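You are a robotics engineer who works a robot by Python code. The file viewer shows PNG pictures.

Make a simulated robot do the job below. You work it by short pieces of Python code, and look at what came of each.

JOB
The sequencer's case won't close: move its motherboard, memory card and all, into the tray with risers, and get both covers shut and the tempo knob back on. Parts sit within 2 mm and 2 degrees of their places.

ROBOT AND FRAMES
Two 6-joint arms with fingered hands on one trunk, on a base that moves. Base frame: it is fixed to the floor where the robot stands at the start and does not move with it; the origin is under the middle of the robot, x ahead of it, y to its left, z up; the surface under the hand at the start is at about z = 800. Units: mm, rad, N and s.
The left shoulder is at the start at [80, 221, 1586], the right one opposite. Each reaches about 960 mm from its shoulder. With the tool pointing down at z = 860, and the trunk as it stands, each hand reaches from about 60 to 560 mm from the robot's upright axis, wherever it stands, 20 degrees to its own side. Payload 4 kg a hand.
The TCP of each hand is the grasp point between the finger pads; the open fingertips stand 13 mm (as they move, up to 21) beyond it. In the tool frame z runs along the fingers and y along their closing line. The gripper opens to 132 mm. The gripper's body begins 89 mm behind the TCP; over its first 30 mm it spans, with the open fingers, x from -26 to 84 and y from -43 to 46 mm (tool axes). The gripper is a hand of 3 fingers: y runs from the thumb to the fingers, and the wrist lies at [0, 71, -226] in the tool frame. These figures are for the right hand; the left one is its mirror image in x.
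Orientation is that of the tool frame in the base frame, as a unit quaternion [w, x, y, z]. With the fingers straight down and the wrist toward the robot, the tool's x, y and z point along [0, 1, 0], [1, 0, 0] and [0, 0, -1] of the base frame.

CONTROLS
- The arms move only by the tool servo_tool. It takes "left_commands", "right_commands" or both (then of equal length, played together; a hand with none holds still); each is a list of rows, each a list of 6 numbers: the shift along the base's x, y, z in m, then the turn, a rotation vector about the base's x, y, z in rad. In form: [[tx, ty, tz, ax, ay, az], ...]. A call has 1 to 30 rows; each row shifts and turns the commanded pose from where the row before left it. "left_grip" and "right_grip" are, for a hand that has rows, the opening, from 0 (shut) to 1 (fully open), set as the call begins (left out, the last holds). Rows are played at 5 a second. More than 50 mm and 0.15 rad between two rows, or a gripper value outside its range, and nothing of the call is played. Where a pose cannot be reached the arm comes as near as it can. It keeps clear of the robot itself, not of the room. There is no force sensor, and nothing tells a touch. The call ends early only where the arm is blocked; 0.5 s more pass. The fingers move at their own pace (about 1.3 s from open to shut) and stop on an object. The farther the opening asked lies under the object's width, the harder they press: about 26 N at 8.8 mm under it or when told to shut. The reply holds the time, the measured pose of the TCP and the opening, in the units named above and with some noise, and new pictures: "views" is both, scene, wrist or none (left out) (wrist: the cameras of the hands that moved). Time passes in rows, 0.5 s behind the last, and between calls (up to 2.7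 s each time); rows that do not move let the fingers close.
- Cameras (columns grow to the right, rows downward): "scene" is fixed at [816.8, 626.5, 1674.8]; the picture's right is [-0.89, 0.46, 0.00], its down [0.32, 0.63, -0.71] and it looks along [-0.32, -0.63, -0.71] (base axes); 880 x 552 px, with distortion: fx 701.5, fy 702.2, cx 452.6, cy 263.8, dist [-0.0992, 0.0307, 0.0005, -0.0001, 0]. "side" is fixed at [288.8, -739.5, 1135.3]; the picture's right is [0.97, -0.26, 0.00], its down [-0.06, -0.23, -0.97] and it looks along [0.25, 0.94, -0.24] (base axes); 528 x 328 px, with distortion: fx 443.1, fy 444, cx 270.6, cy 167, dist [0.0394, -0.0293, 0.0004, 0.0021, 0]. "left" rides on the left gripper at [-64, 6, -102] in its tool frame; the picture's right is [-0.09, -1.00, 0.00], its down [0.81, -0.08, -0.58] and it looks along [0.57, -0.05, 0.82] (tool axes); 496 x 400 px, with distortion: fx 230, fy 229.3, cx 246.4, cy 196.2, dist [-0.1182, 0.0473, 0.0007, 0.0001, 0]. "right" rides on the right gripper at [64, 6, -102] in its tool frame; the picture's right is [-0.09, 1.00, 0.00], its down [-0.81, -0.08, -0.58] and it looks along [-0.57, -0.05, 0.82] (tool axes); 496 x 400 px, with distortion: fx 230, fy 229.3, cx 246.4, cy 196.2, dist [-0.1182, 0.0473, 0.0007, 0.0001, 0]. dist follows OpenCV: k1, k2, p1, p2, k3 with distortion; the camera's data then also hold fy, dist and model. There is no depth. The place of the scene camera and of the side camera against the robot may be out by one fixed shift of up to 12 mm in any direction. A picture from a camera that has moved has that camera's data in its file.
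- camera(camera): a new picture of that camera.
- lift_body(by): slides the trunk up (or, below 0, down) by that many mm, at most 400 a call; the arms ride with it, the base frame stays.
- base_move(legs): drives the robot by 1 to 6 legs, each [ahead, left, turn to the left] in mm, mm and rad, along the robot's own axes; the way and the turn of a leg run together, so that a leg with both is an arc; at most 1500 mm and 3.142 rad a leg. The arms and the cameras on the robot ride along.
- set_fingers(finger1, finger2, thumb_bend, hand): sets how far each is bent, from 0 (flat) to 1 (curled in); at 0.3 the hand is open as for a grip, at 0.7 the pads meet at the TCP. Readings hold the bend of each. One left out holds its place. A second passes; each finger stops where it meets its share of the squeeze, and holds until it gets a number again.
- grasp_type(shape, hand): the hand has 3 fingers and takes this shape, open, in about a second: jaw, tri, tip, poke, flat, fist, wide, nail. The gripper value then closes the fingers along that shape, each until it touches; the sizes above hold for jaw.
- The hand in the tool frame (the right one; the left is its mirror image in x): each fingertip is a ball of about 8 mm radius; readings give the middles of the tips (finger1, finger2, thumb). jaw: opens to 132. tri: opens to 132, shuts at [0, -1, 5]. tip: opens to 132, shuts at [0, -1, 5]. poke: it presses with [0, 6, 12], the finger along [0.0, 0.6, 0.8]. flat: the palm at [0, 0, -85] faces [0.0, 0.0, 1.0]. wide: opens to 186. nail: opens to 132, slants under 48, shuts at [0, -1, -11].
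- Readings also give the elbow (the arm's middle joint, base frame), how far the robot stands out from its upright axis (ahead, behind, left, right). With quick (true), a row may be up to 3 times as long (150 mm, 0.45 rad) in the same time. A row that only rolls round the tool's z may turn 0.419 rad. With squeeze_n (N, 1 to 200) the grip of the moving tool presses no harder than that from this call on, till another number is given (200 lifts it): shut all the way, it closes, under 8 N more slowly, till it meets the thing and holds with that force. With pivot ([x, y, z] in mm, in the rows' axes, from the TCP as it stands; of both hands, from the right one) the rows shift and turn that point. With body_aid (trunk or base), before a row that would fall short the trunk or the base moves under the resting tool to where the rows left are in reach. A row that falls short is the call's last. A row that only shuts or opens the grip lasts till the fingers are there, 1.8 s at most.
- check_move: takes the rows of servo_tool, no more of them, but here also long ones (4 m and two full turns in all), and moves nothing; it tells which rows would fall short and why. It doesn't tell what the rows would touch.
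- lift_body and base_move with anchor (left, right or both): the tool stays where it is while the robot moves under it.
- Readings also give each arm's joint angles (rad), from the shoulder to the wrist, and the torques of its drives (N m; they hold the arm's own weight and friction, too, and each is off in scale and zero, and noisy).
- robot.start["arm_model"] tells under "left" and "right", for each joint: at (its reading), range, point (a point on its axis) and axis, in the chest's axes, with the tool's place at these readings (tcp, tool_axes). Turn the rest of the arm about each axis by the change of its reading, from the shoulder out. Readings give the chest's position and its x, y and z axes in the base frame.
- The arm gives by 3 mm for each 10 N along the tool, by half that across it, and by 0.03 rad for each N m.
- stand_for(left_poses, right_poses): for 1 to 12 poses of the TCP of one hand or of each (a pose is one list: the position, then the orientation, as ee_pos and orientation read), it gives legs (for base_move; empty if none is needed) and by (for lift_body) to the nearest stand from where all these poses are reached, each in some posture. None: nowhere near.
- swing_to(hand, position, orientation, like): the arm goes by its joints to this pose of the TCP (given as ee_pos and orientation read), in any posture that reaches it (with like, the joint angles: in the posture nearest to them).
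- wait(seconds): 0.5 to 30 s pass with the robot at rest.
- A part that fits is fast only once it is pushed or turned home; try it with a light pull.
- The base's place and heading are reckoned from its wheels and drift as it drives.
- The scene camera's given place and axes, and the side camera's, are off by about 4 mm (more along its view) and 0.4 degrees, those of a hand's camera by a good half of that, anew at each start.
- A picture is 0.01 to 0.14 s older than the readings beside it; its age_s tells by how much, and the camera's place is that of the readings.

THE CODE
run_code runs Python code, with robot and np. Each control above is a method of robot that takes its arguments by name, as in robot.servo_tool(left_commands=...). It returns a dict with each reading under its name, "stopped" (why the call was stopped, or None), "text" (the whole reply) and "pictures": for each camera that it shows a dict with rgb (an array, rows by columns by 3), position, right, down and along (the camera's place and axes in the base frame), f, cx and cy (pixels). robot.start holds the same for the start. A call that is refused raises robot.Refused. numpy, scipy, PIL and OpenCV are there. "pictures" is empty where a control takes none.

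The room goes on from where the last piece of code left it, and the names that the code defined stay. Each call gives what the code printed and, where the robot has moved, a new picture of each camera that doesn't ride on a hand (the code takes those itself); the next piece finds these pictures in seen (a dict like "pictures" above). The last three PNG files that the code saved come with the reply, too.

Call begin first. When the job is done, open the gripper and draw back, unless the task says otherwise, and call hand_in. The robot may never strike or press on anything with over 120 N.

Request:
begin()

```text
The code runs in /workdir/runs/start0.
t: 0.0
left_ee_pos: [442.9, 593.3, 984.7]
left_orientation: [0.001, 0.707, 0.707, -0.001]
left_grip_width: 131.9
left_shape: jaw
left_bend: [0.3, 0.3, 0.3]
left_fingertips: [[-11.8, 73.5, 4.9], [12.1, 73.7, 4.5], [0.6, -75.0, 3.5]]
left_joint angles: [0.714, 0.565, 0.0, 0.892, -0.473, -1.976, -0.785]
left_joint torques: [0.55, 19.31, 0.19, 7.65, -0.16, -0.29, 0.03]
left_elbow: [256.9, 370.4, 1288.7]
right_ee_pos: [607.8, -305.6, 985.8]
right_orientation: [0.001, 0.707, 0.707, 0.0]
right_grip_width: 132.2
right_shape: jaw
right_bend: [0.3, 0.3, 0.3]
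right_fingertips: [[11.9, 73.7, 5.0], [-11.9, 74.0, 4.9], [0.1, -75.2, 4.1]]
right_joint angles: [0.143, 0.728, 0.0, 0.604, -0.101, -2.021, -0.154]
right_joint torques: [0.86, 17.53, 0.28, 6.02, 0.19, -0.58, -0.07]
right_elbow: [354.9, -259.1, 1330.4]
trunk travel left (down, up): [-838.0, 2.0]
robot x, y, heading: [1.1, -1.3, -0.001]
stands out: [738.0, 290.0, 649.0, 350.0]
chest position: [6.1, 0.4, 1585.6]
chest axes: [[1.0, 0.0, -0.0031], [0.0, 1.0, -0.0008], [0.0031, 0.0008, 1.0]]
at 0 s; pictures: scene, side
```

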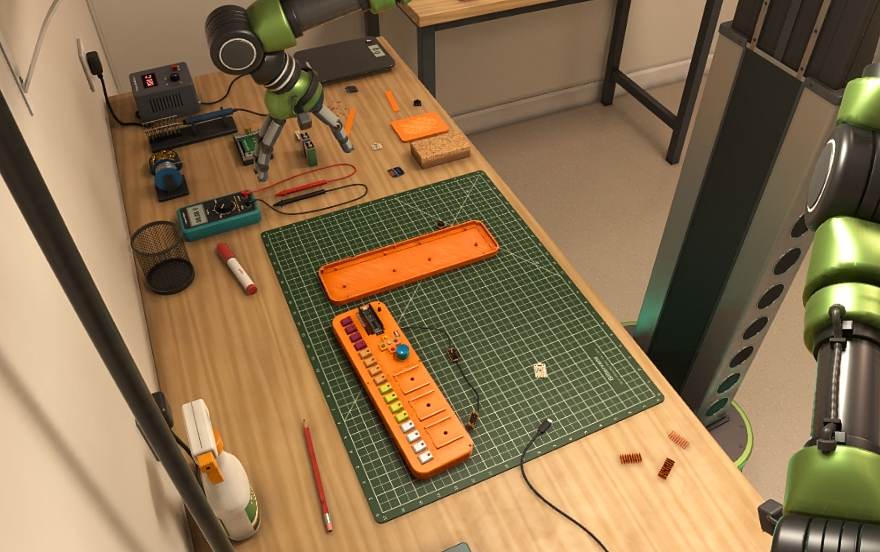

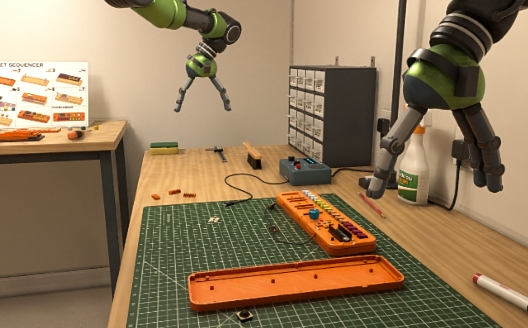

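```python
import numpy as np, cv2, json
from PIL import Image
print(robot.start.keys())
print(robot.start['arm_model'])
def save(p,name,crop=None,scale=1):
    im=p['rgb'] if isinstance(p,dict) else p
    if crop: im=im[crop[1]:crop[3],crop[0]:crop[2]]
    im=cv2.resize(im,None,fx=scale,fy=scale,interpolation=cv2.INTER_CUBIC)
    Image.fromarray(im).save(name)
r=robot.camera(camera='scene'); sc=r['pictures']['scene']
print({k:v for k,v in sc.items() if k!='rgb'})
save(sc,'a.png',(300,200,580,490),4)
r=robot.camera(camera='side'); sd=r['pictures']['side']
save(sd,'b.png',None,2.5)
r=robot.camera(camera='right'); p1=r['pictures']['right']
r=robot.camera(camera='left'); p2=r['pictures']['left']
save(np.hstack([p2['rgb'],p1['rgb']]),'c.png',None,1.5)
print({k:v for k,v in p1.items() if k!='rgb'})
```

```text
dict_keys(['stopped', 'text', 't', 'left_ee_pos', 'left_orientation', 'left_grip_width', 'left_shape', 'left_bend', 'left_fingertips', 'left_joint angles', 'left_joint torques', 'left_elbow', 'right_ee_pos', 'right_orientation', 'right_grip_width', 'right_shape', 'right_bend', 'right_fingertips', 'right_joint angles', 'right_joint torques', 'right_elbow', 'trunk travel left (down, up)', 'robot x, y, heading', 'stands out', 'chest position', 'chest axes', 'pictures', 'arm_model'])
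{'left': {'at': [0.71384, 0.56461, 0.0, 0.89186, -0.47386, -1.97589, -0.78592], 'range': [[-1.8675, 1.8675], [-1.15192, 2.16421], [0.0, 0.0], [0.03491, 2.56563], [-2.86234, 2.86234], [-2.00713, 2.00713], [-3.00197, 3.00197]], 'point': [[74.7, 219.5, 104.2], [75.0, 219.6, 0.5], [120.8, 259.1, -94.3], [251.9, 372.2, -295.2], [330.9, 440.6, -345.1], [505.7, 591.9, -371.0], [461.0, 591.9, -424.8]], 'axis': [[-0.0031, -0.0008, 1.0], [0.6547, -0.7559, 0.0015], [0.0, 0.0, 0.0], [0.6547, -0.7559, 0.0015], [-0.7513, -0.6505, 0.1111], [0.5447, -0.7063, -0.4521], [0.6386, -0.0002, 0.7696]], 'slides': [False, False, False, False, False, False, False], 'tcp': [436.2, 592.0, -597.0], 'tool_axes': [[-0.0004, 1.0, 0.0005], [1.0, 0.0004, 0.0055], [0.0055, 0.0006, -1.0]]}, 'right': {'at': [0.14242, 0.72798, 0.0, 0.60458, -0.10123, -2.02179, -0.15376], 'range': [[-1.8675, 1.8675], [-1.15192, 2.16421], [0.0, 0.0], [0.03491, 2.56563], [-2.86234, 2.86234], [-2.00713, 2.00713], [-3.00197, 3.00197]], 'point': [[74.7, -222.1, 103.8], [75.0, -222.0, 0.2], [149.4, -232.6, -83.6], [350.8, -261.3, -253.7], [447.4, -275.1, -316.1], [671.3, -307.1, -370.3], [626.6, -307.0, -424.1]], 'axis': [[0.0031, 0.0008, -1.0], [-0.1419, -0.9899, -0.0012], [0.0, 0.0, 0.0], [-0.1419, -0.9899, -0.0012], [0.9627, -0.1377, -0.233], [-0.1179, -0.9883, 0.0971], [-0.6389, 0.0006, -0.7693]], 'slides': [False, False, False, False, False, False, False], 'tcp': [601.7, -306.9, -596.2], 'tool_axes': [[0.0, 1.0, 0.0008], [1.0, 0.0, 0.005], [0.005, 0.0008, -1.0]]}}
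{'position': array([ 816.8,  626.5, 1674.8]), 'right': array([-0.8894,  0.4571,  0.    ]), 'down': array([ 0.3237,  0.6299, -0.706 ]), 'along': array([-0.3227, -0.6279, -0.7082]), 'f': 701.5, 'cx': 452.6, 'cy': 263.8, 'fy': 702.2, 'dist': array([-0.0992,  0.0307,  0.0005, -0.0001,  0.    ]), 'model': 'radial', 'age_s': 0.033}
{'position': array([ 614.2, -240.7, 1088.5]), 'right': array([ 0.9957, -0.0926, -0.0019]), 'down': array([-0.0746, -0.8145,  0.5753]), 'along': array([-0.0549, -0.5728, -0.8179]), 'f': 230.0, 'cx': 246.4, 'cy': 196.2, 'fy': 229.3, 'dist': array([-1.182e-01,  4.730e-02,  7.000e-04,  1.000e-04,  0.000e+00]), 'model': 'radial', 'age_s': 0.041}
at 0 s; pictures: a.png, b.png, c.png
```

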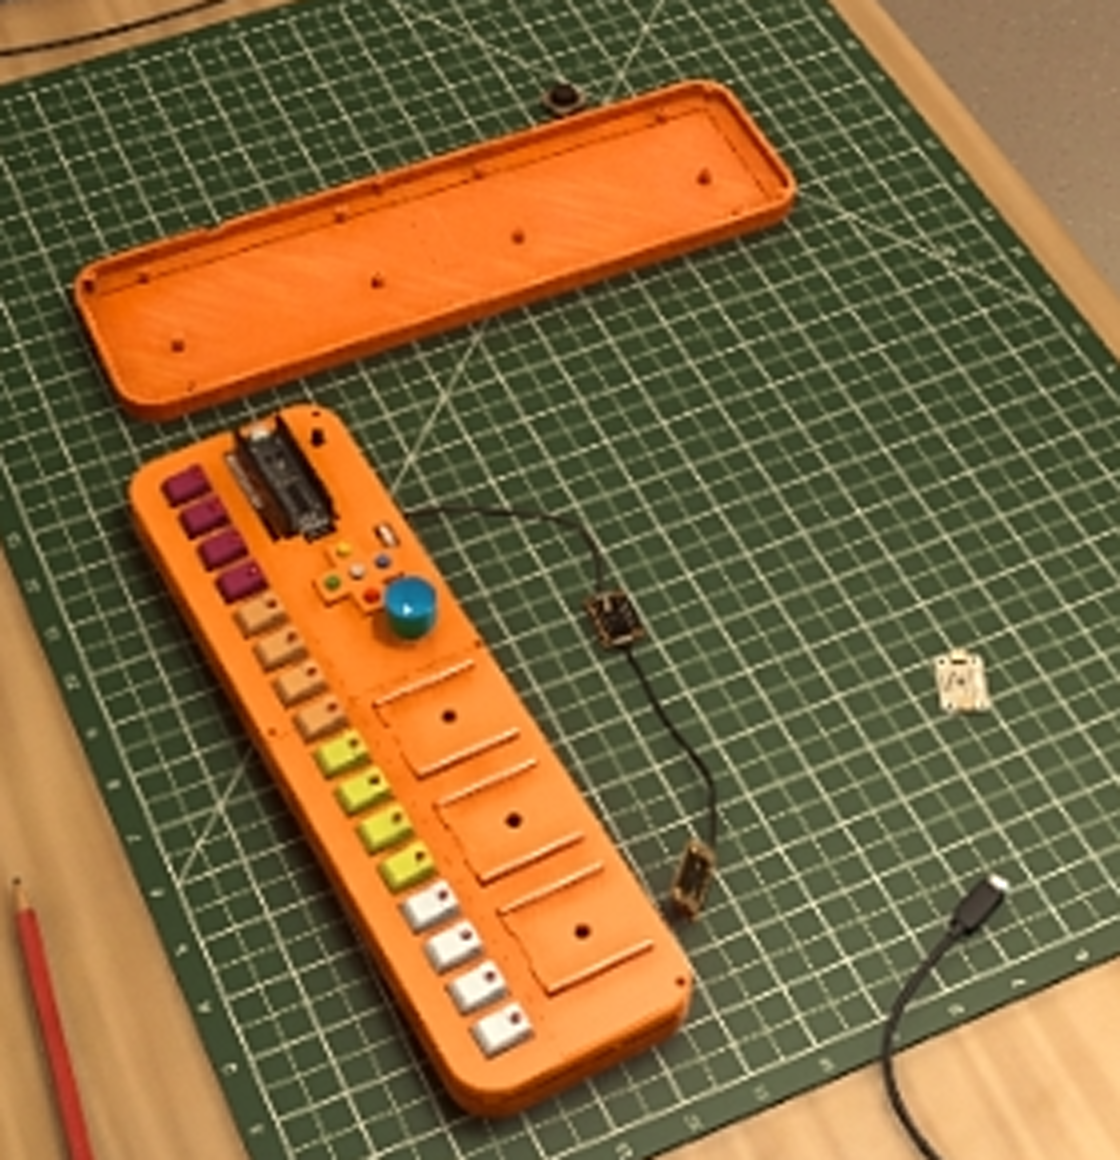

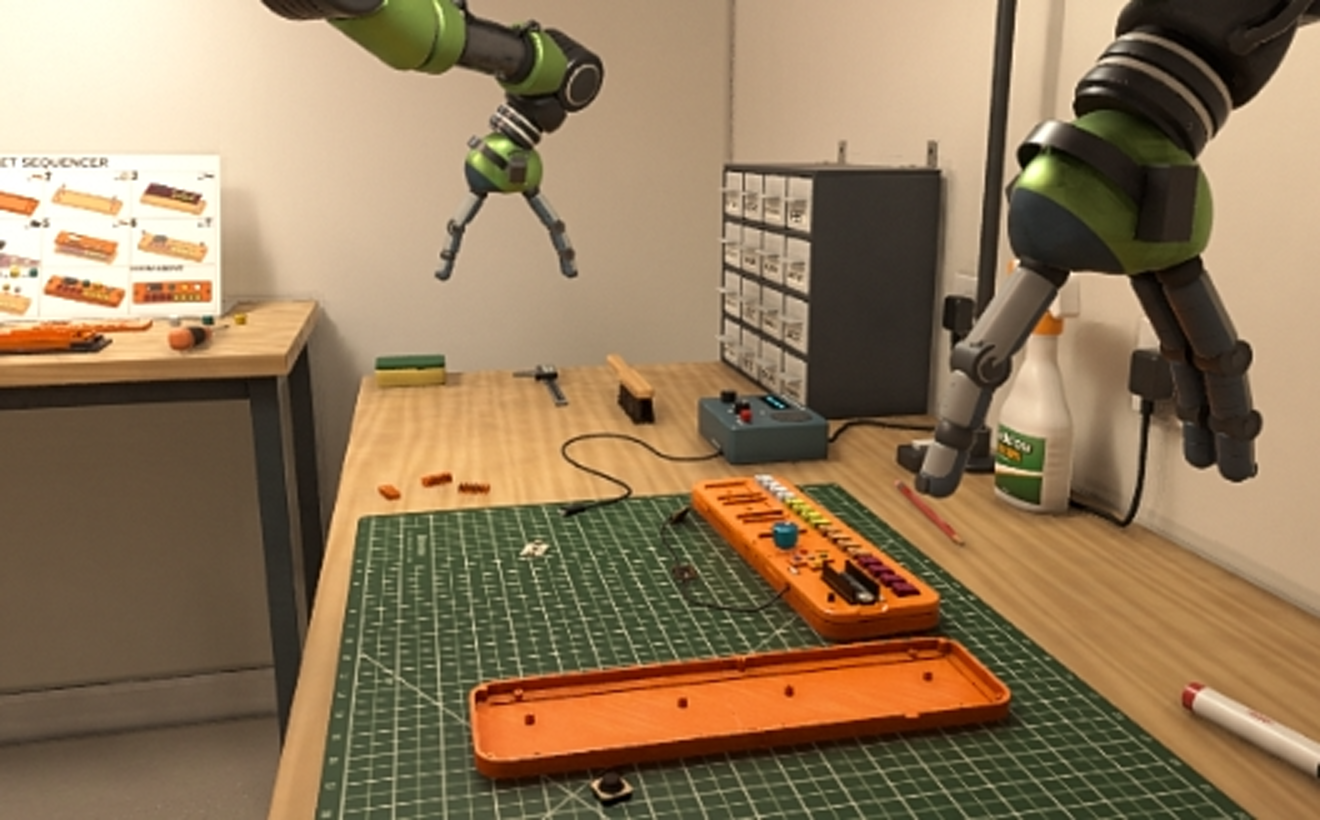

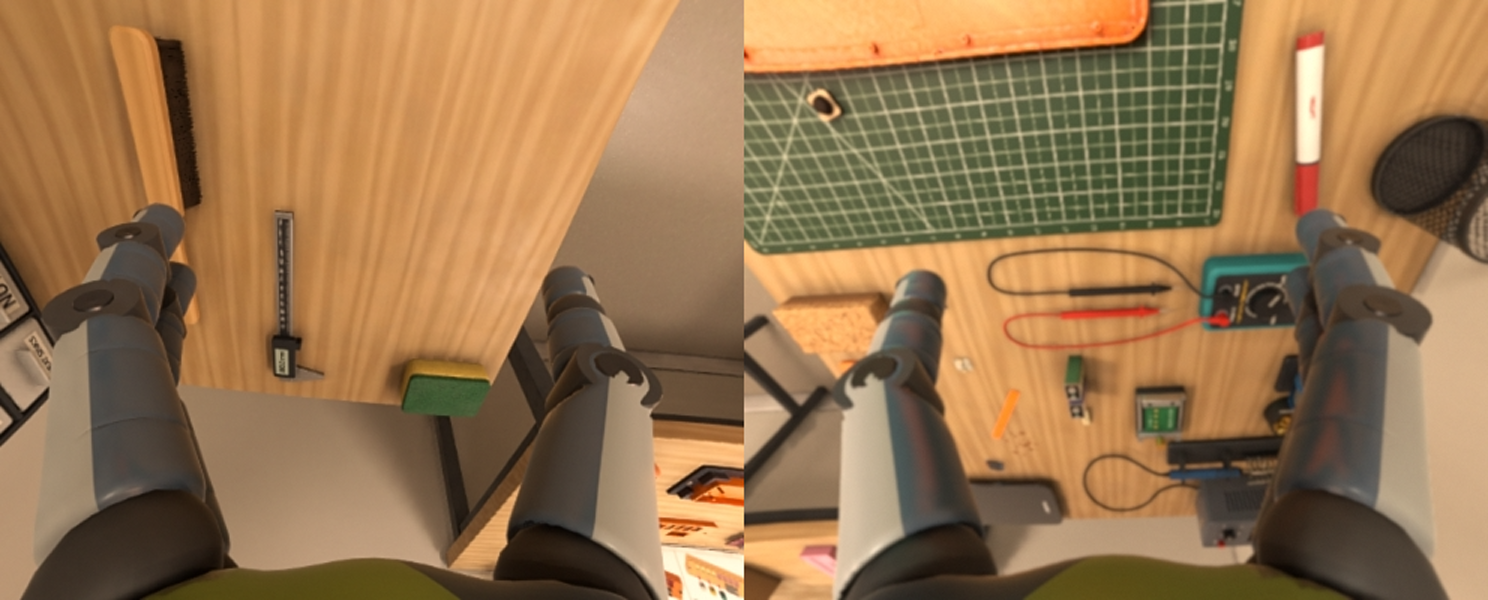

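```python
from scipy.spatial.transform import Rotation as Rot
import time
def Kd(p):
    return np.array([[p['f'],0,p['cx']],[0,p.get('fy',p['f']),p['cy']],[0,0,1.]]), np.array(p.get('dist',np.zeros(5)),float)
def Rc(p):
    M=np.array([p['right'],p['down'],p['along']],float)
    u,s,vt=np.linalg.svd(M); return u@vt
def ray(p,uv):
    K,d=Kd(p)
    n=cv2.undistortPointsIter(np.array(uv,float).reshape(-1,1,2),K,d,None,None,(cv2.TERM_CRITERIA_COUNT|cv2.TERM_CRITERIA_EPS,50,1e-9)).reshape(-1,2)
    v=np.c_[n,np.ones(len(n))]@Rc(p)
    return v/np.linalg.norm(v,axis=1,keepdims=True)
def onz(p,uv,z):
    v=ray(p,uv); o=np.array(p['position'],float)
    return o+v*((z-o[2])/v[:,2])[:,None]
def proj(p,X):
    X=np.array(X,float).reshape(-1,3)
    K,d=Kd(p)
    c=(X-np.array(p['position']))@Rc(p).T
    return cv2.projectPoints(c.reshape(-1,1,3),np.zeros(3),np.zeros(3),K,d)[0].reshape(-1,2)
def tri(obs):
    A=np.zeros((3,3));b=np.zeros(3)
    for p,uv in obs:
        v=ray(p,uv)[0];M=np.eye(3)-np.outer(v,v);A+=M;b+=M@np.array(p['position'])
    X=np.linalg.solve(A,b)
    return X,[np.round(proj(p,X)[0]-np.array(uv),1) for p,uv in obs]
def ortho(p,x0,x1,y0,y1,z,s=4):
    # image: up = +x, left = +y
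    xs=x1-(np.arange(int((x1-x0)*s))+.5)/s; ys=y1-(np.arange(int((y1-y0)*s))+.5)/s
    Y,X=np.meshgrid(ys,xs)
    P=np.stack([X,Y,np.full_like(X,z)],-1).reshape(-1,3)
    c=(P-np.array(p['position']))@Rc(p).T
    K,d=Kd(p)
    x=c[:,0]/c[:,2];y=c[:,1]/c[:,2];r2=x*x+y*y
    f=1+d[0]*r2+d[1]*r2*r2+d[4]*r2**3
    xd=x*f+2*d[2]*x*y+d[3]*(r2+2*x*x); yd=y*f+d[2]*(r2+2*y*y)+2*d[3]*x*y
    u=K[0,0]*xd+K[0,2];v=K[1,1]*yd+K[1,2]
    u[(c[:,2]<=0)|(r2>4)]=-10
    return cv2.remap(p['rgb'],u.reshape(X.shape).astype('f4'),v.reshape(X.shape).astype('f4'),cv2.INTER_CUBIC)
def grid(im,x0,x1,y0,y1,s,step=20):
    im=im.copy()
    for x in np.arange(np.ceil(x0/step)*step,x1,step):
        r=int((x1-x)*s); cv2.line(im,(0,r),(12,r),(255,255,255),1); cv2.putText(im,'%d'%x,(14,r+4),0,0.4,(0,255,255),1)
    for y in np.arange(np.ceil(y0/step)*step,y1,step):
        c=int((y1-y)*s); cv2.line(im,(c,0),(c,12),(255,255,255),1); cv2.putText(im,'%d'%y,(c-12,24),0,0.4,(0,255,255),1)
    return im
def og(p,x0,x1,y0,y1,z,s=4,step=20): return grid(ortho(p,x0,x1,y0,y1,z,s),x0,x1,y0,y1,s,step)
save(og(sc,200,850,-350,450,800,1.6,50),'a.png')
print(tri([(sc,(402.5,350.5)),(sd,(314,211))]))
print(tri([(sc,(440.7,224)),(sd,(244,313))]))
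print(tri([(sc,(540,370.5)),(sd,(213.5,219.5))]))
print(robot.start['text'])
```

```text
(array([584.35354936,  23.14686714, 848.51005863]), [array([ 3.6, -0.3]), array([2.8, 0.1])])
(array([ 392.3070657 , -236.55519729,  815.26481918]), [array([ 2.7, -0.7]), array([3.9, 0.7])])
(array([402.85085413, 123.93611993, 810.48944458]), [array([ 3.8, -1.5]), array([2.9, 0.8])])
t: 0.0
left_ee_pos: [442.9, 593.3, 984.7]
left_orientation: [0.001, 0.707, 0.707, -0.001]
left_grip_width: 131.9
left_shape: jaw
left_bend: [0.3, 0.3, 0.3]
left_fingertips: [[-11.8, 73.5, 4.9], [12.1, 73.7, 4.5], [0.6, -75.0, 3.5]]
left_joint angles: [0.714, 0.565, 0.0, 0.892, -0.473, -1.976, -0.785]
left_joint torques: [0.55, 19.31, 0.19, 7.65, -0.16, -0.29, 0.03]
left_elbow: [256.9, 370.4, 1288.7]
right_ee_pos: [607.8, -305.6, 985.8]
right_orientation: [0.001, 0.707, 0.707, 0.0]
right_grip_width: 132.2
right_shape: jaw
right_bend: [0.3, 0.3, 0.3]
right_fingertips: [[11.9, 73.7, 5.0], [-11.9, 74.0, 4.9], [0.1, -75.2, 4.1]]
right_joint angles: [0.143, 0.728, 0.0, 0.604, -0.101, -2.021, -0.154]
right_joint torques: [0.86, 17.53, 0.28, 6.02, 0.19, -0.58, -0.07]
right_elbow: [354.9, -259.1, 1330.4]
trunk travel left (down, up): [-838.0, 2.0]
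robot x, y, heading: [1.1, -1.3, -0.001]
stands out: [738.0, 290.0, 649.0, 350.0]
chest position: [6.1, 0.4, 1585.6]
chest axes: [[1.0, 0.0, -0.0031], [0.0, 1.0, -0.0008], [0.0031, 0.0008, 1.0]]
at 0 s; pictures: a.png
```

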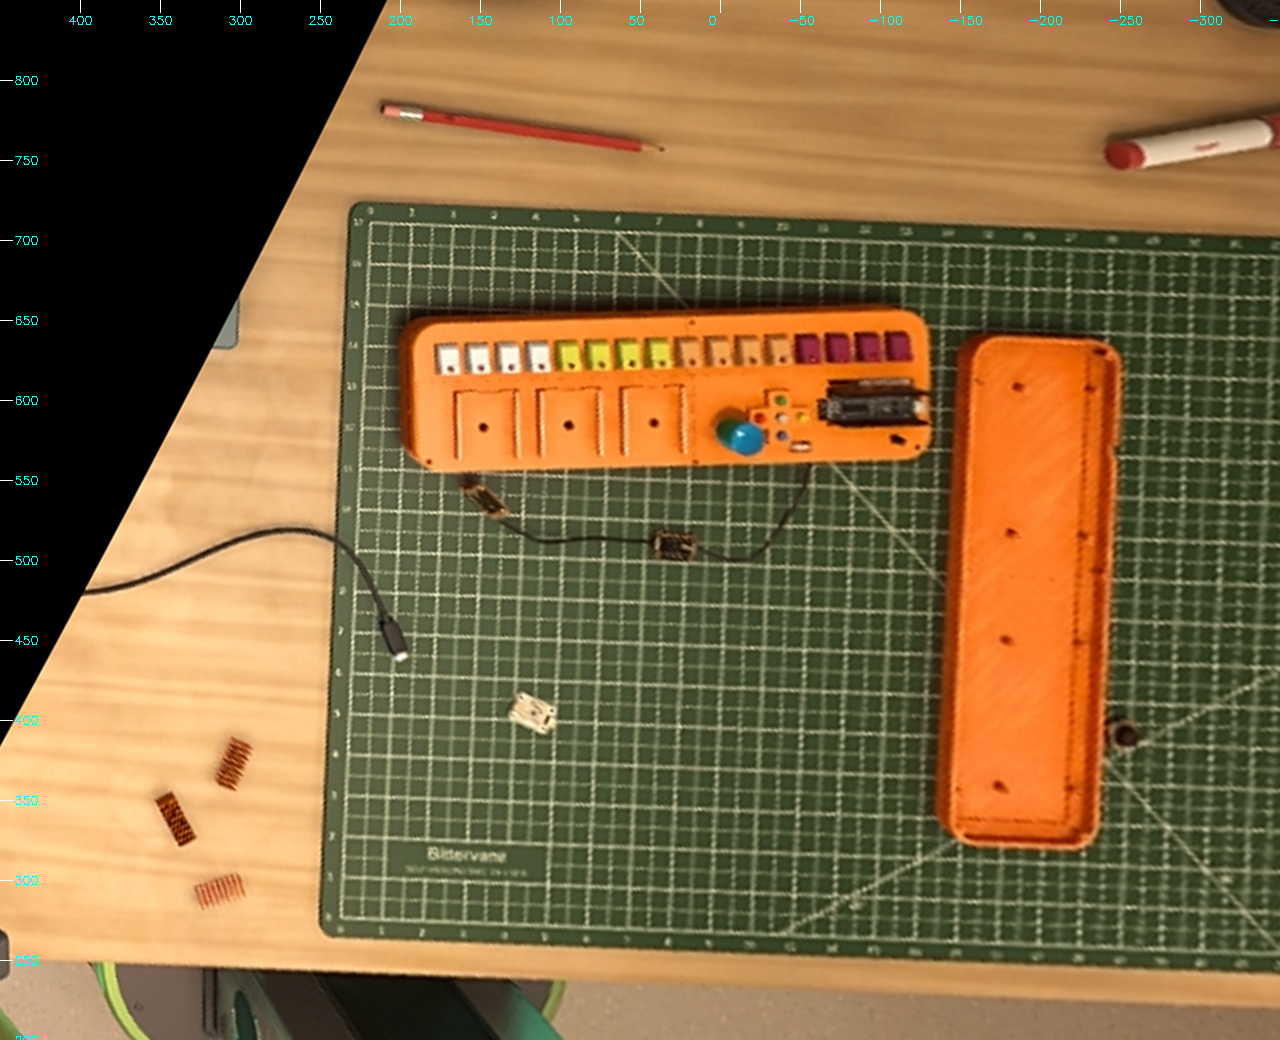

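```python
from scipy.optimize import least_squares
AM=robot.start['arm_model']
def q2R(q): return Rot.from_quat([q[1],q[2],q[3],q[0]]).as_matrix()
def R2q(R):
    q=Rot.from_matrix(R).as_quat(); return [q[3],q[0],q[1],q[2]]
def rv(v): return Rot.from_rotvec(v).as_matrix()
def Rz(d): return rv([0,0,np.radians(d)])
def Rx(d): return rv([np.radians(d),0,0])
def Ry(d): return rv([0,np.radians(d),0])
R0=np.array([[0,1,0],[1,0,0],[0,0,-1.]]).T
def fk(h,q,chest=(6,0,1585.6)):
    m=AM[h]; p=np.array(m['tcp'],float); R=np.array(m['tool_axes'],float).T
    for i in range(6,-1,-1):
        a=np.array(m['axis'][i]); 
        if not a.any(): continue
        M=rv(a/np.linalg.norm(a)*(q[i]-m['at'][i])); o=np.array(m['point'][i])
        p=M@(p-o)+o; R=M@R
    return p+np.array(chest),R
idx=[0,1,3,4,5,6]
def ik(h,p,R,chest=(6,0,1585.6),q0=None):
    m=AM[h]; q0=np.array(m['at'] if q0 is None else q0,float)
    lo=np.array(m['range'])[idx,0];hi=np.array(m['range'])[idx,1]
    def f(x):
        q=np.zeros(7);q[idx]=x
        pp,RR=fk(h,q,chest)
        return np.r_[pp-p,300*Rot.from_matrix(RR@R.T).as_rotvec()]
    s=least_squares(f,np.clip(q0[idx],lo+1e-3,hi-1e-3),bounds=(lo,hi),max_nfev=60)
    q=np.zeros(7);q[idx]=s.x
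    return q,np.linalg.norm(s.fun)
for dz in [0,-50,-100,-150,-200]:
  for p in [(600,-50,830),(600,-50,930),(450,-190,830),(450,-190,930)]:
    out=[]
    for yaw in [-135,-90,-45,0,45,90,135,180]:
        q,e=ik('right',np.array(p),Rz(yaw)@R0,(6,0,1585.6+dz))
        out.append('%d:%s(%.2f)'%(yaw,'ok' if e<1 else 'X%d'%e,q[5]))
    print(dz,p,' '.join(out))
```

```text
0 (600, -50, 830) -135:ok(-0.45) -90:X24(-0.92) -45:X55(-1.29) 0:X74(-1.49) 45:X72(-1.47) 90:X50(-1.23) 135:X18(-0.83) 180:ok(-0.39)
0 (600, -50, 930) -135:ok(-0.86) -90:ok(-1.28) -45:X2(-1.48) 0:X23(-1.69) 45:X20(-1.67) 90:ok(-1.51) 135:ok(-1.20) 180:ok(-0.80)
0 (450, -190, 830) -135:ok(-0.84) -90:ok(-1.35) -45:ok(-1.69) 0:ok(-1.81) 45:ok(-1.74) 90:ok(-1.45) 135:ok(-0.96) 180:ok(-0.53)
0 (450, -190, 930) -135:ok(-1.09) -90:ok(-1.60) -45:ok(-2.00) 0:X44(-2.01) 45:X14(-2.01) 90:ok(-1.70) 135:ok(-1.20) 180:ok(-0.83)
-50 (600, -50, 830) -135:ok(-0.69) -90:ok(-1.09) -45:X27(-1.39) 0:X47(-1.59) 45:X45(-1.57) 90:X22(-1.33) 135:ok(-1.03) 180:ok(-0.63)
-50 (600, -50, 930) -135:ok(-1.00) -90:ok(-1.41) -45:ok(-1.77) 0:X1(-1.80) 45:ok(-1.84) 90:ok(-1.72) 135:ok(-1.33) 180:ok(-0.95)
-50 (450, -190, 830) -135:ok(-0.97) -90:ok(-1.48) -45:ok(-1.86) 0:X1(-2.01) 45:ok(-1.91) 90:ok(-1.58) 135:ok(-1.08) 180:ok(-0.68)
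-50 (450, -190, 930) -135:ok(-1.21) -90:ok(-1.71) -45:X32(-2.01) 0:X84(-2.01) 45:X50(-2.01) 90:ok(-1.82) 135:ok(-1.32) 180:X1(-0.97)
-100 (600, -50, 830) -135:ok(-0.86) -90:ok(-1.28) -45:X2(-1.48) 0:X23(-1.69) 45:X20(-1.67) 90:ok(-1.51) 135:ok(-1.20) 180:ok(-0.80)
-100 (600, -50, 930) -135:ok(-1.14) -90:ok(-1.53) -45:ok(-1.92) 0:X14(-2.01) 45:X14(-2.01) 90:ok(-1.86) 135:ok(-1.45) 180:ok(-1.09)
-100 (450, -190, 830) -135:ok(-1.09) -90:ok(-1.60) -45:ok(-2.00) 0:X44(-2.01) 45:X14(-2.01) 90:ok(-1.70) 135:ok(-1.20) 180:ok(-0.83)
-100 (450, -190, 930) -135:ok(-1.34) -90:ok(-1.82) -45:X63(-2.01) 0:X132(-1.94) 45:X82(-2.01) 90:ok(-1.93) 135:ok(-1.44) 180:X4(-1.12)
-150 (600, -50, 830) -135:ok(-1.00) -90:ok(-1.41) -45:ok(-1.77) 0:X1(-1.80) 45:ok(-1.84) 90:ok(-1.72) 135:ok(-1.33) 180:ok(-0.95)
-150 (600, -50, 930) -135:ok(-1.27) -90:ok(-1.64) -45:X10(-2.01) 0:X36(-2.01) 45:X38(-2.01) 90:ok(-1.98) 135:ok(-1.56) 180:ok(-1.23)
-150 (450, -190, 830) -135:ok(-1.21) -90:ok(-1.71) -45:X32(-2.01) 0:X84(-2.01) 45:X50(-2.01) 90:ok(-1.82) 135:ok(-1.32) 180:X1(-0.97)
-150 (450, -190, 930) -135:ok(-1.47) -90:ok(-1.93) -45:X92(-2.01) 0:X155(-2.01) 45:X112(-2.01) 90:X6(-2.01) 135:ok(-1.56) 180:X6(-1.27)
-200 (600, -50, 830) -135:ok(-1.14) -90:ok(-1.53) -45:ok(-1.92) 0:X14(-2.01) 45:X14(-2.01) 90:ok(-1.86) 135:ok(-1.45) 180:ok(-1.09)
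-200 (600, -50, 930) -135:ok(-1.40) -90:ok(-1.74) -45:X41(-2.01) 0:X48(-2.00) 45:X51(-1.98) 90:X20(-2.01) 135:ok(-1.67) 180:ok(-1.36)
-200 (450, -190, 830) -135:ok(-1.34) -90:ok(-1.82) -45:X63(-2.01) 0:X132(-1.94) 45:X82(-2.01) 90:ok(-1.93) 135:ok(-1.44) 180:X4(-1.12)
-200 (450, -190, 930) -135:ok(-1.61) -90:X7(-2.01) -45:X189(-2.01) 0:X181(-2.01) 45:X184(-2.01) 90:X33(-2.01) 135:ok(-1.69) 180:X10(-1.42)
at 0 s; pictures: none, as the robot has not moved
```

```python
S={'last':robot.start}
CMD={h:[np.array(robot.start[h+'_ee_pos'],float),q2R(robot.start[h+'_orientation'])] for h in ['left','right']}
def meas(h,r=None):
    r=r or S['last']; return np.array(r[h+'_ee_pos'],float),q2R(r[h+'_orientation'])
def rows_to(p0,Ra,p1,Rb,step=40,astep=0.14,n=None):
    d=np.array(p1,float)-p0; w=Rot.from_matrix(Rb@Ra.T).as_rotvec()
    n=n or max(1,int(np.ceil(max(np.linalg.norm(d)/step,np.linalg.norm(w)/astep)-1e-9)))
    return [list(d/n/1000)+list(w/n)]*n
def status(h,r=None):
    r=r or S['last']; p,R=meas(h,r)
    print(h,'t',r['t'],'pos',np.round(p,1),'err',np.round(p-CMD[h][0],1),'rerr',np.round(np.degrees(Rot.from_matrix(R@CMD[h][1].T).as_rotvec()),2),'w',r[h+'_grip_width'],'stop',r['stopped'])
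def path(h,wps,step=40,astep=0.14,grip=None,check=True,quiet=False,hold=0,**kw):
    rows=[];p,R=CMD[h]
    for w in wps:
        p1=np.array(w[0],float) if w[0] is not None else p; R1=w[1] if w[1] is not None else R
        rows+=rows_to(p,R,p1,R1,w[2] if len(w)>2 else step,astep); p,R=p1,R1
    rows+=[[0.]*6]*hold
    rows=[[float(x) for x in r] for r in rows]
    for i in range(0,len(rows),30):
        a={h+'_commands':rows[i:i+30]}
        if grip is not None: a[h+'_grip']=float(grip)
        r=robot.servo_tool(**a,**kw); S['last']=r
        if r['stopped']:
            print('STOPPED',r['stopped']); CMD[h]=list(meas(h,r)); status(h); raise RuntimeError('stopped')
    CMD[h]=[p.copy(),R.copy()]
    if not quiet: status(h)
    return r
def go(h,p=None,R=None,**kw): return path(h,[(p,R)],**kw)
def chk(h,wps):
    rows=[];p,R=CMD[h]
    for w in wps:
        p1=np.array(w[0],float) if w[0] is not None else p; R1=w[1] if w[1] is not None else R
        rows+=rows_to(p,R,p1,R1,150,0.45); p,R=p1,R1
    r=robot.check_move(**{h+'_commands':[[float(x) for x in r] for r in rows]})
    print(r['text'][:700])
PIC={}
def snap(h,name=None):
    r=robot.camera(camera=h); p=r['pictures'][h]
    if h in('left','right'):
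        rr=r if h+'_ee_pos' in r else S['last']
        p['tcp']=meas(h,rr); p['hand']=h
    if name: PIC[name]=p
    return p
def Y(d): return Rz(d)@R0
chk('right',[((560,-280,985),Y(90))])
r=robot.camera(camera='right'); print(r.keys(), r['text'])
```

```text
right hand would fall short: row 1 (row 1: joint 5 at its end (1 is at the shoulder); short by 11.0 mm and 0.262 rad; another posture of the arm reaches the last pose; with body_aid the robot looks for a place from which the rows are in reach)
right fingertips at the last pose, as now bent (base frame): [[546.0, -206.0, 981.0], [570.0, -206.0, 981.0], [558.0, -355.0, 983.0]]
dict_keys(['stopped', 'text', 'taken', 'pictures']) taken
at 0 s; pictures: scene, side
```

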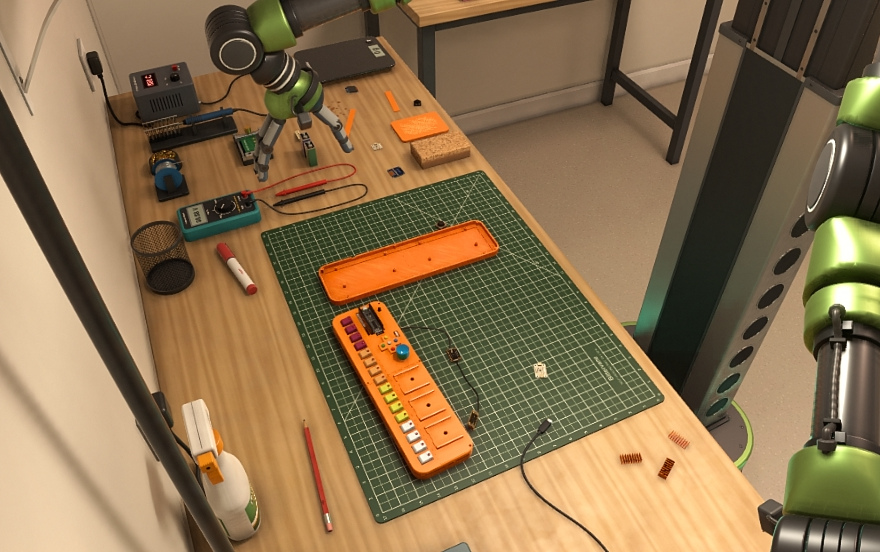

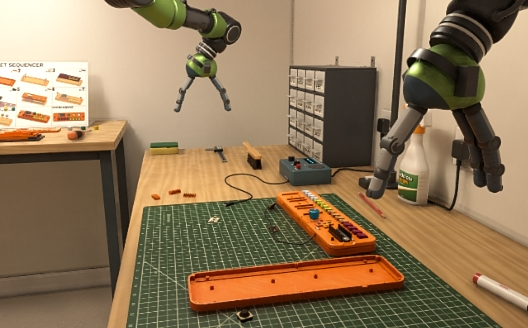

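```python
def mychk(h,wps,chest=None,verbose=True):
    q=np.array(S['last'][h+'_joint angles'],float); p,R=CMD[h]
    chest=np.array(S['last']['chest position']) if chest is None else chest
    worst=0
    rng=np.array(AM[h]['range'])
    for w in wps:
        p1=np.array(w[0],float) if w[0] is not None else p; R1=w[1] if w[1] is not None else R
        mm=9;ee=0
        for row in rows_to(p,R,p1,R1,50,0.25):
            p=p+np.array(row[:3])*1000;R=rv(row[3:])@R
            q,e=ik(h,p,R,chest,q); ee=max(ee,e)
            mm=min(mm,np.min(np.minimum(q-rng[:,0],rng[:,1]-q)[idx]))
        if verbose: print(np.round(p1),'err %.1f margin %.2f'%(ee,mm),np.round(q,2))
        worst=max(worst,ee)
    return worst
w=[((590,-280,930),None),((590,-280,930),Y(90)),((520,-190,940),Y(90))]
mychk('right',w); chk('right',w)
```

```text
[ 590. -280.  930.] err 2.3 margin 0.11 [ 0.1   0.83  0.    0.21 -0.07 -1.73 -0.09]
[ 590. -280.  930.] err 43.5 margin 0.00 [-0.03  0.86  0.    0.03 -0.79 -1.17 -1.12]
[ 520. -190.  940.] err 84.7 margin 0.00 [-0.24  0.83  0.    0.03 -0.72 -1.34 -0.99]
every row is in reach
right fingertips at the last pose, as now bent (base frame): [[506.0, -116.0, 936.0], [530.0, -116.0, 936.0], [518.0, -265.0, 938.0]]
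at 0 s; pictures: scene, side
```

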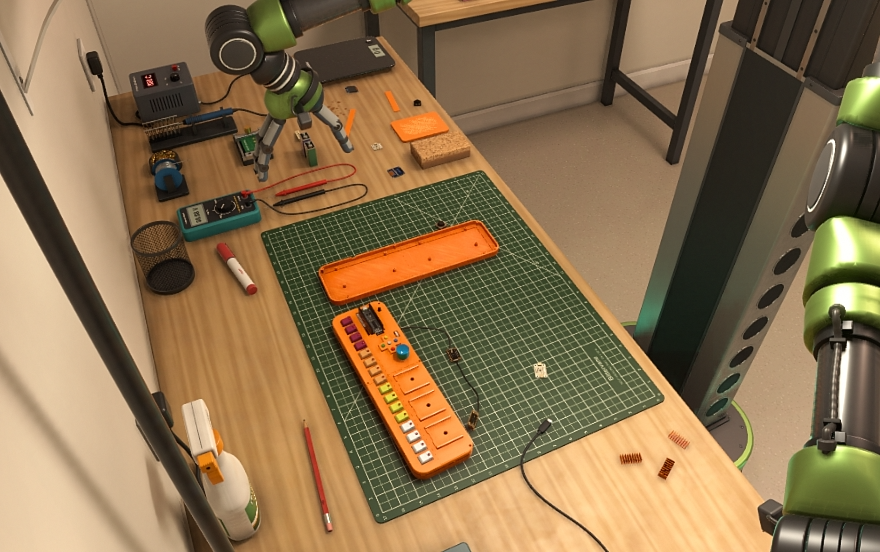

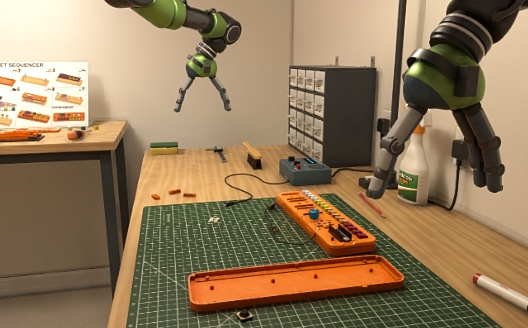

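```python
_ik=ik
def ik(h,p,R,chest=(6,0,1585.6),q0=None):
    q0=np.array(AM[h]['at'] if q0 is None else q0,float).copy(); q0[3]=max(q0[3],0.7)
    return _ik(h,p,R,chest,q0)
w=[((565,-280,930),None),((550,-260,935),Y(90)),((500,-190,940),Y(90))]
mychk('right',w)
path('right',w)
p=snap('right','t1'); save(p,'a.png',None,2.5)
print(S['last']['text'])
```

```text
[ 565. -280.  930.] err 0.0 margin 0.03 [ 0.11  0.6   0.    0.65 -0.07 -1.94 -0.11]
[ 550. -260.  935.] err 0.0 margin 0.06 [-0.07  0.26  0.    1.21 -0.7  -1.54 -1.45]
[ 500. -190.  940.] err 0.0 margin 0.32 [-0.24  0.14  0.    1.38 -0.68 -1.69 -1.35]
right t 4.7 pos [ 498.4 -191.4  942. ] err [-1.6 -1.4  2. ] rerr [-0.23  0.11  0.  ] w 132.2 stop None
t: 4.7
left_ee_pos: [442.8, 593.3, 984.4]
left_orientation: [0.0, 0.707, 0.707, -0.001]
left_grip_width: 131.9
left_shape: jaw
left_bend: [0.3, 0.3, 0.3]
left_fingertips: [[-11.8, 73.5, 4.9], [12.1, 73.7, 4.5], [0.6, -75.0, 3.5]]
left_joint angles: [0.712, 0.567, 0.0, 0.885, -0.473, -1.976, -0.784]
left_joint torques: [0.42, 19.94, -0.19, 8.7, -0.19, -0.34, 0.16]
left_elbow: [256.1, 373.9, 1290.5]
right_ee_pos: [498.4, -191.4, 942.0]
right_orientation: [-0.001, 0.0, 1.0, -0.002]
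right_grip_width: 132.2
right_shape: jaw
right_bend: [0.3, 0.3, 0.3]
right_fingertips: [[11.9, 73.7, 5.0], [-11.9, 74.0, 4.9], [0.1, -75.2, 4.1]]
right_joint angles: [-0.234, 0.134, 0.0, 1.398, -0.684, -1.693, -1.365]
right_joint torques: [1.43, 9.75, 0.21, 6.9, -0.08, -0.19, -0.18]
right_elbow: [165.2, -201.9, 1221.5]
right joints allow a turn about the tool's z of: [0.524, -1.396]
trunk travel left (down, up): [-838.0, 2.0]
robot x, y, heading: [1.1, -1.3, -0.001]
stands out: [580.0, 290.0, 649.0, 305.0]
chest position: [3.4, 1.3, 1585.3]
chest axes: [[1.0, 0.0, -0.0023], [0.0, 1.0, -0.0012], [0.0023, 0.0012, 1.0]]
at 5 s; pictures: scene, side, a.png
```

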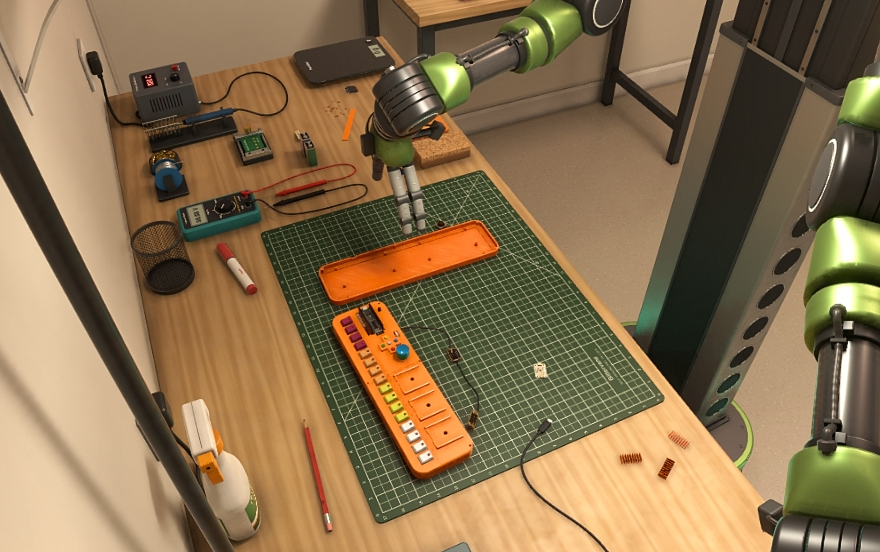

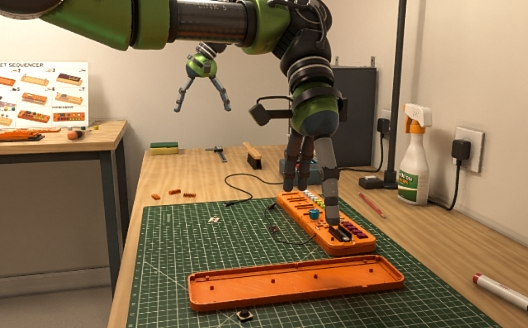

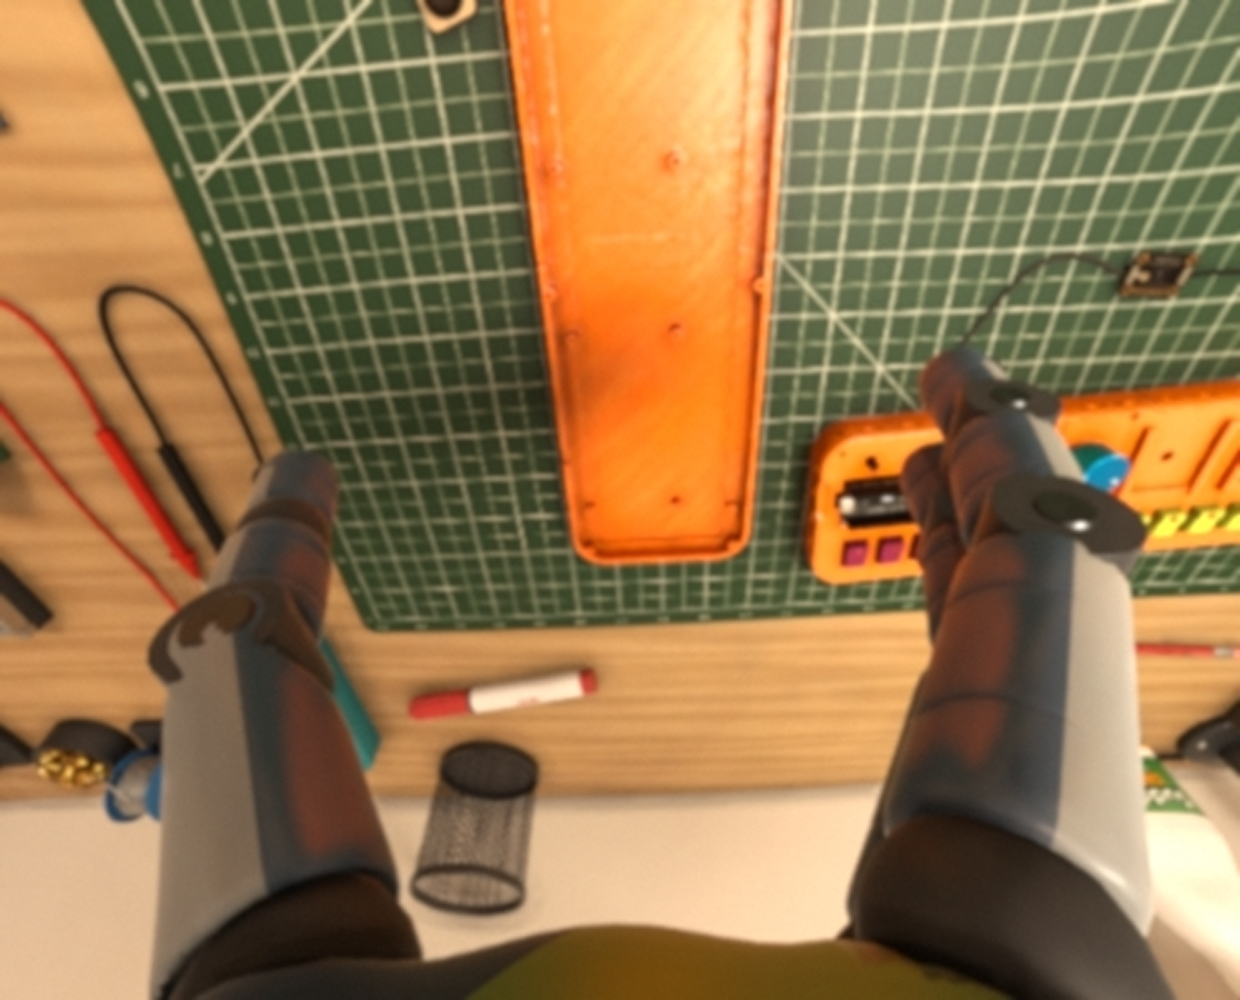

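```python
w=[((440,560,935),None),((450,450,940),Y(-90)),((540,130,920),Y(-90))]
mychk('left',w); chk('left',w)
w2=[((560,-80,920),Y(90))]
mychk('right',w2)
```

```text
[440. 560. 935.] err 0.0 margin 0.09 [ 0.67  0.55  0.    0.75 -0.43 -1.86 -0.67]
[450. 450. 940.] err 0.0 margin 0.17 [ 0.4   0.06  0.    1.47 -0.66 -1.29 -1.87]
[540. 130. 920.] err 0.0 margin 0.36 [-0.34  0.33  0.    1.06 -0.65 -1.64 -1.2 ]
every row is in reach
left fingertips at the last pose, as now bent (base frame): [[526.0, 55.0, 916.0], [550.0, 55.0, 916.0], [538.0, 204.0, 917.0]]
[560. -80. 920.] err 0.0 margin 0.32 [-0.41  0.47  0.    0.84 -0.63 -1.63 -1.09]
at 5 s; pictures: scene, side
```

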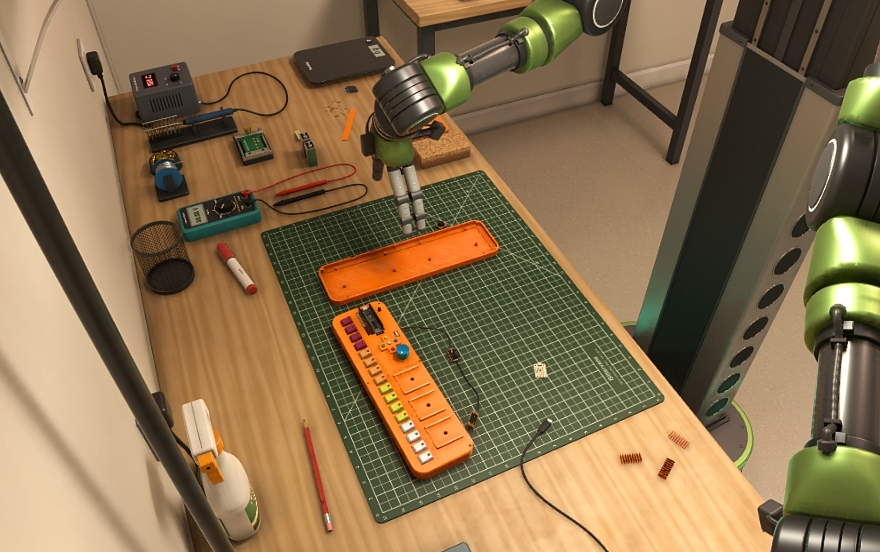

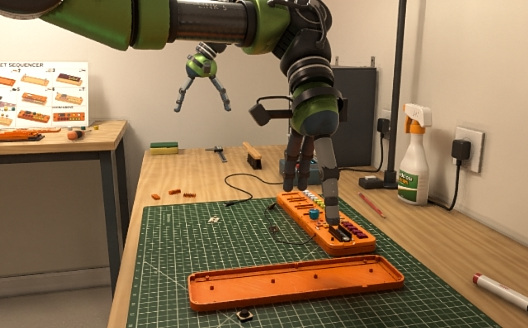

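```python
path('left',[((440,560,935),None),((450,450,940),Y(-90)),((540,230,930),Y(-90))])
go('right',(540,-190,930))
r=robot.lift_body(by=-90,anchor='both'); S['last']=r; print(r['text'])
p=snap('left','l1'); save(p,'a.png',None,2.5)
```

```text
left t 9.5 pos [538.5 228.1 929.7] err [-1.5 -1.9 -0.3] rerr [0.11 0.11 0.11] w 131.9 stop None
right t 10.4 pos [ 539.7 -191.8  932.3] err [-0.3 -1.8  2.3] rerr [-0.11  0.11  0.  ] w 132.2 stop None
t: 12.2
left_ee_pos: [538.8, 228.1, 930.1]
left_orientation: [-0.001, 1.0, 0.001, -0.001]
left_grip_width: 131.9
left_shape: jaw
left_bend: [0.3, 0.3, 0.3]
left_fingertips: [[-11.8, 73.5, 4.9], [12.1, 73.7, 4.5], [0.6, -75.0, 3.5]]
left_joint angles: [-0.138, 0.215, 0.0, 1.515, -0.71, -1.78, -1.567]
left_joint torques: [0.77, 14.18, -0.12, 7.4, -0.34, 0.08, 0.08]
left_elbow: [197.1, 204.2, 1140.6]
right_ee_pos: [539.8, -191.7, 932.7]
right_orientation: [0.0, 0.0, 1.0, -0.001]
right_grip_width: 132.2
right_shape: jaw
right_bend: [0.3, 0.3, 0.3]
right_fingertips: [[11.9, 73.7, 5.0], [-11.9, 74.0, 4.9], [0.1, -75.2, 4.1]]
right_joint angles: [-0.216, 0.232, 0.0, 1.497, -0.71, -1.831, -1.506]
right_joint torques: [1.59, 11.62, -0.31, 6.77, -0.09, 0.13, -0.14]
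right_elbow: [201.5, -192.9, 1143.1]
trunk travel left (down, up): [-748.0, 92.0]
robot x, y, heading: [1.1, -1.3, -0.001]
stands out: [581.0, 290.0, 315.0, 306.0]
chest position: [4.1, -1.4, 1498.1]
chest axes: [[1.0, 0.0, -0.0027], [0.0, 1.0, -0.0001], [0.0027, 0.0001, 1.0]]
at 12 s; pictures: scene, side, a.png
```

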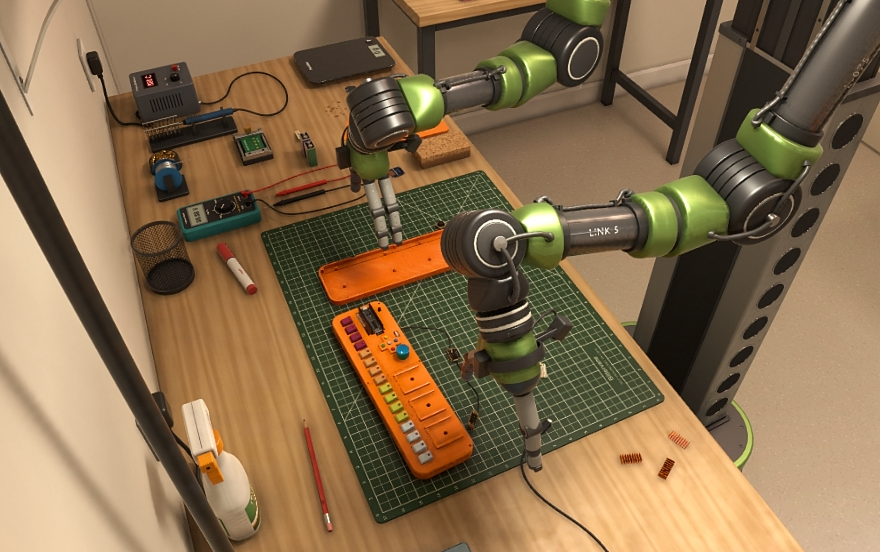

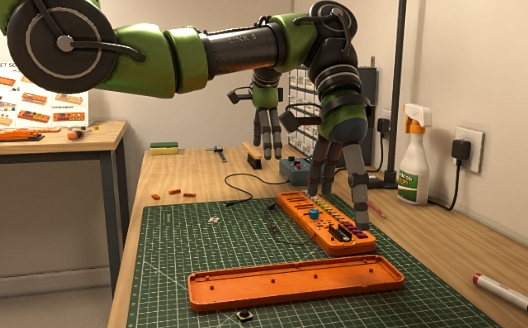

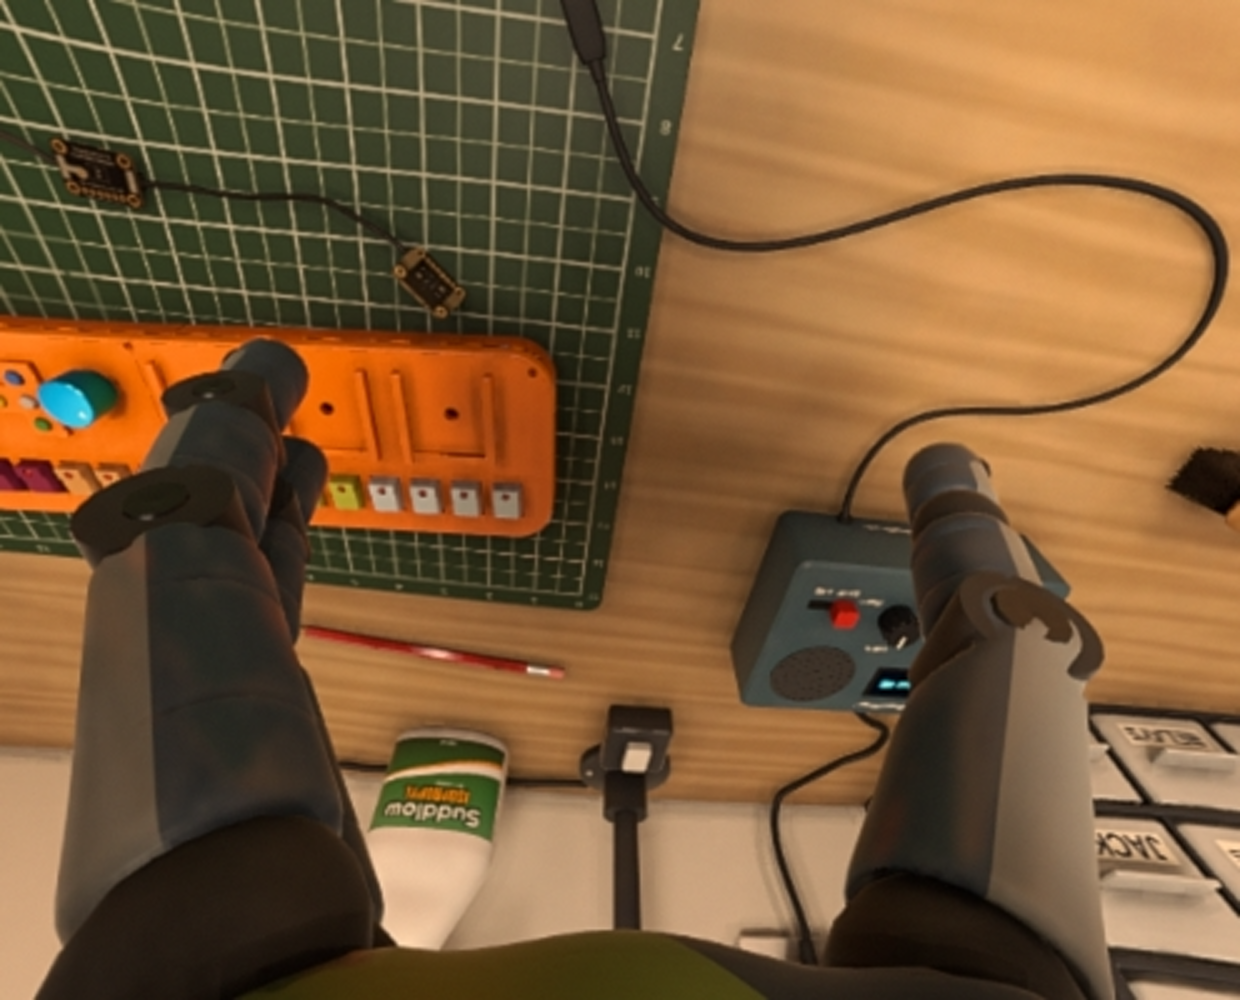

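```python
go('right',(480,-380,930))
for i,(x,y) in enumerate([(625,120),(625,20),(625,-75)]):
    if mychk('left',[((x,y,885),None)])<1:
        go('left',(x,y,885)); p=snap('left','s%d'%i); save(p['rgb'][::-1,::-1],'abc'[i]+'.png',(40,110,456,400),3)
```

```text
right t 14.6 pos [ 479.4 -380.7  932.8] err [-0.6 -0.7  2.8] rerr [-0.23  0.11  0.  ] w 132.2 stop None
[625. 120. 885.] err 0.0 margin 0.26 [-0.3   0.6   0.    0.78 -0.66 -1.61 -1.22]
left t 16.1 pos [621.3 118.5 885.1] err [-3.7 -1.5  0.1] rerr [0.11 0.   0.11] w 131.9 stop None
[625.  20. 885.] err 1.5 margin 0.18 [-0.46  0.9   0.    0.21 -0.62 -1.48 -0.94]
[625. -75. 885.] err 34.1 margin 0.18 [-0.59  0.93  0.    0.21 -0.56 -1.51 -0.84]
at 16 s; pictures: scene, side, a.png
```

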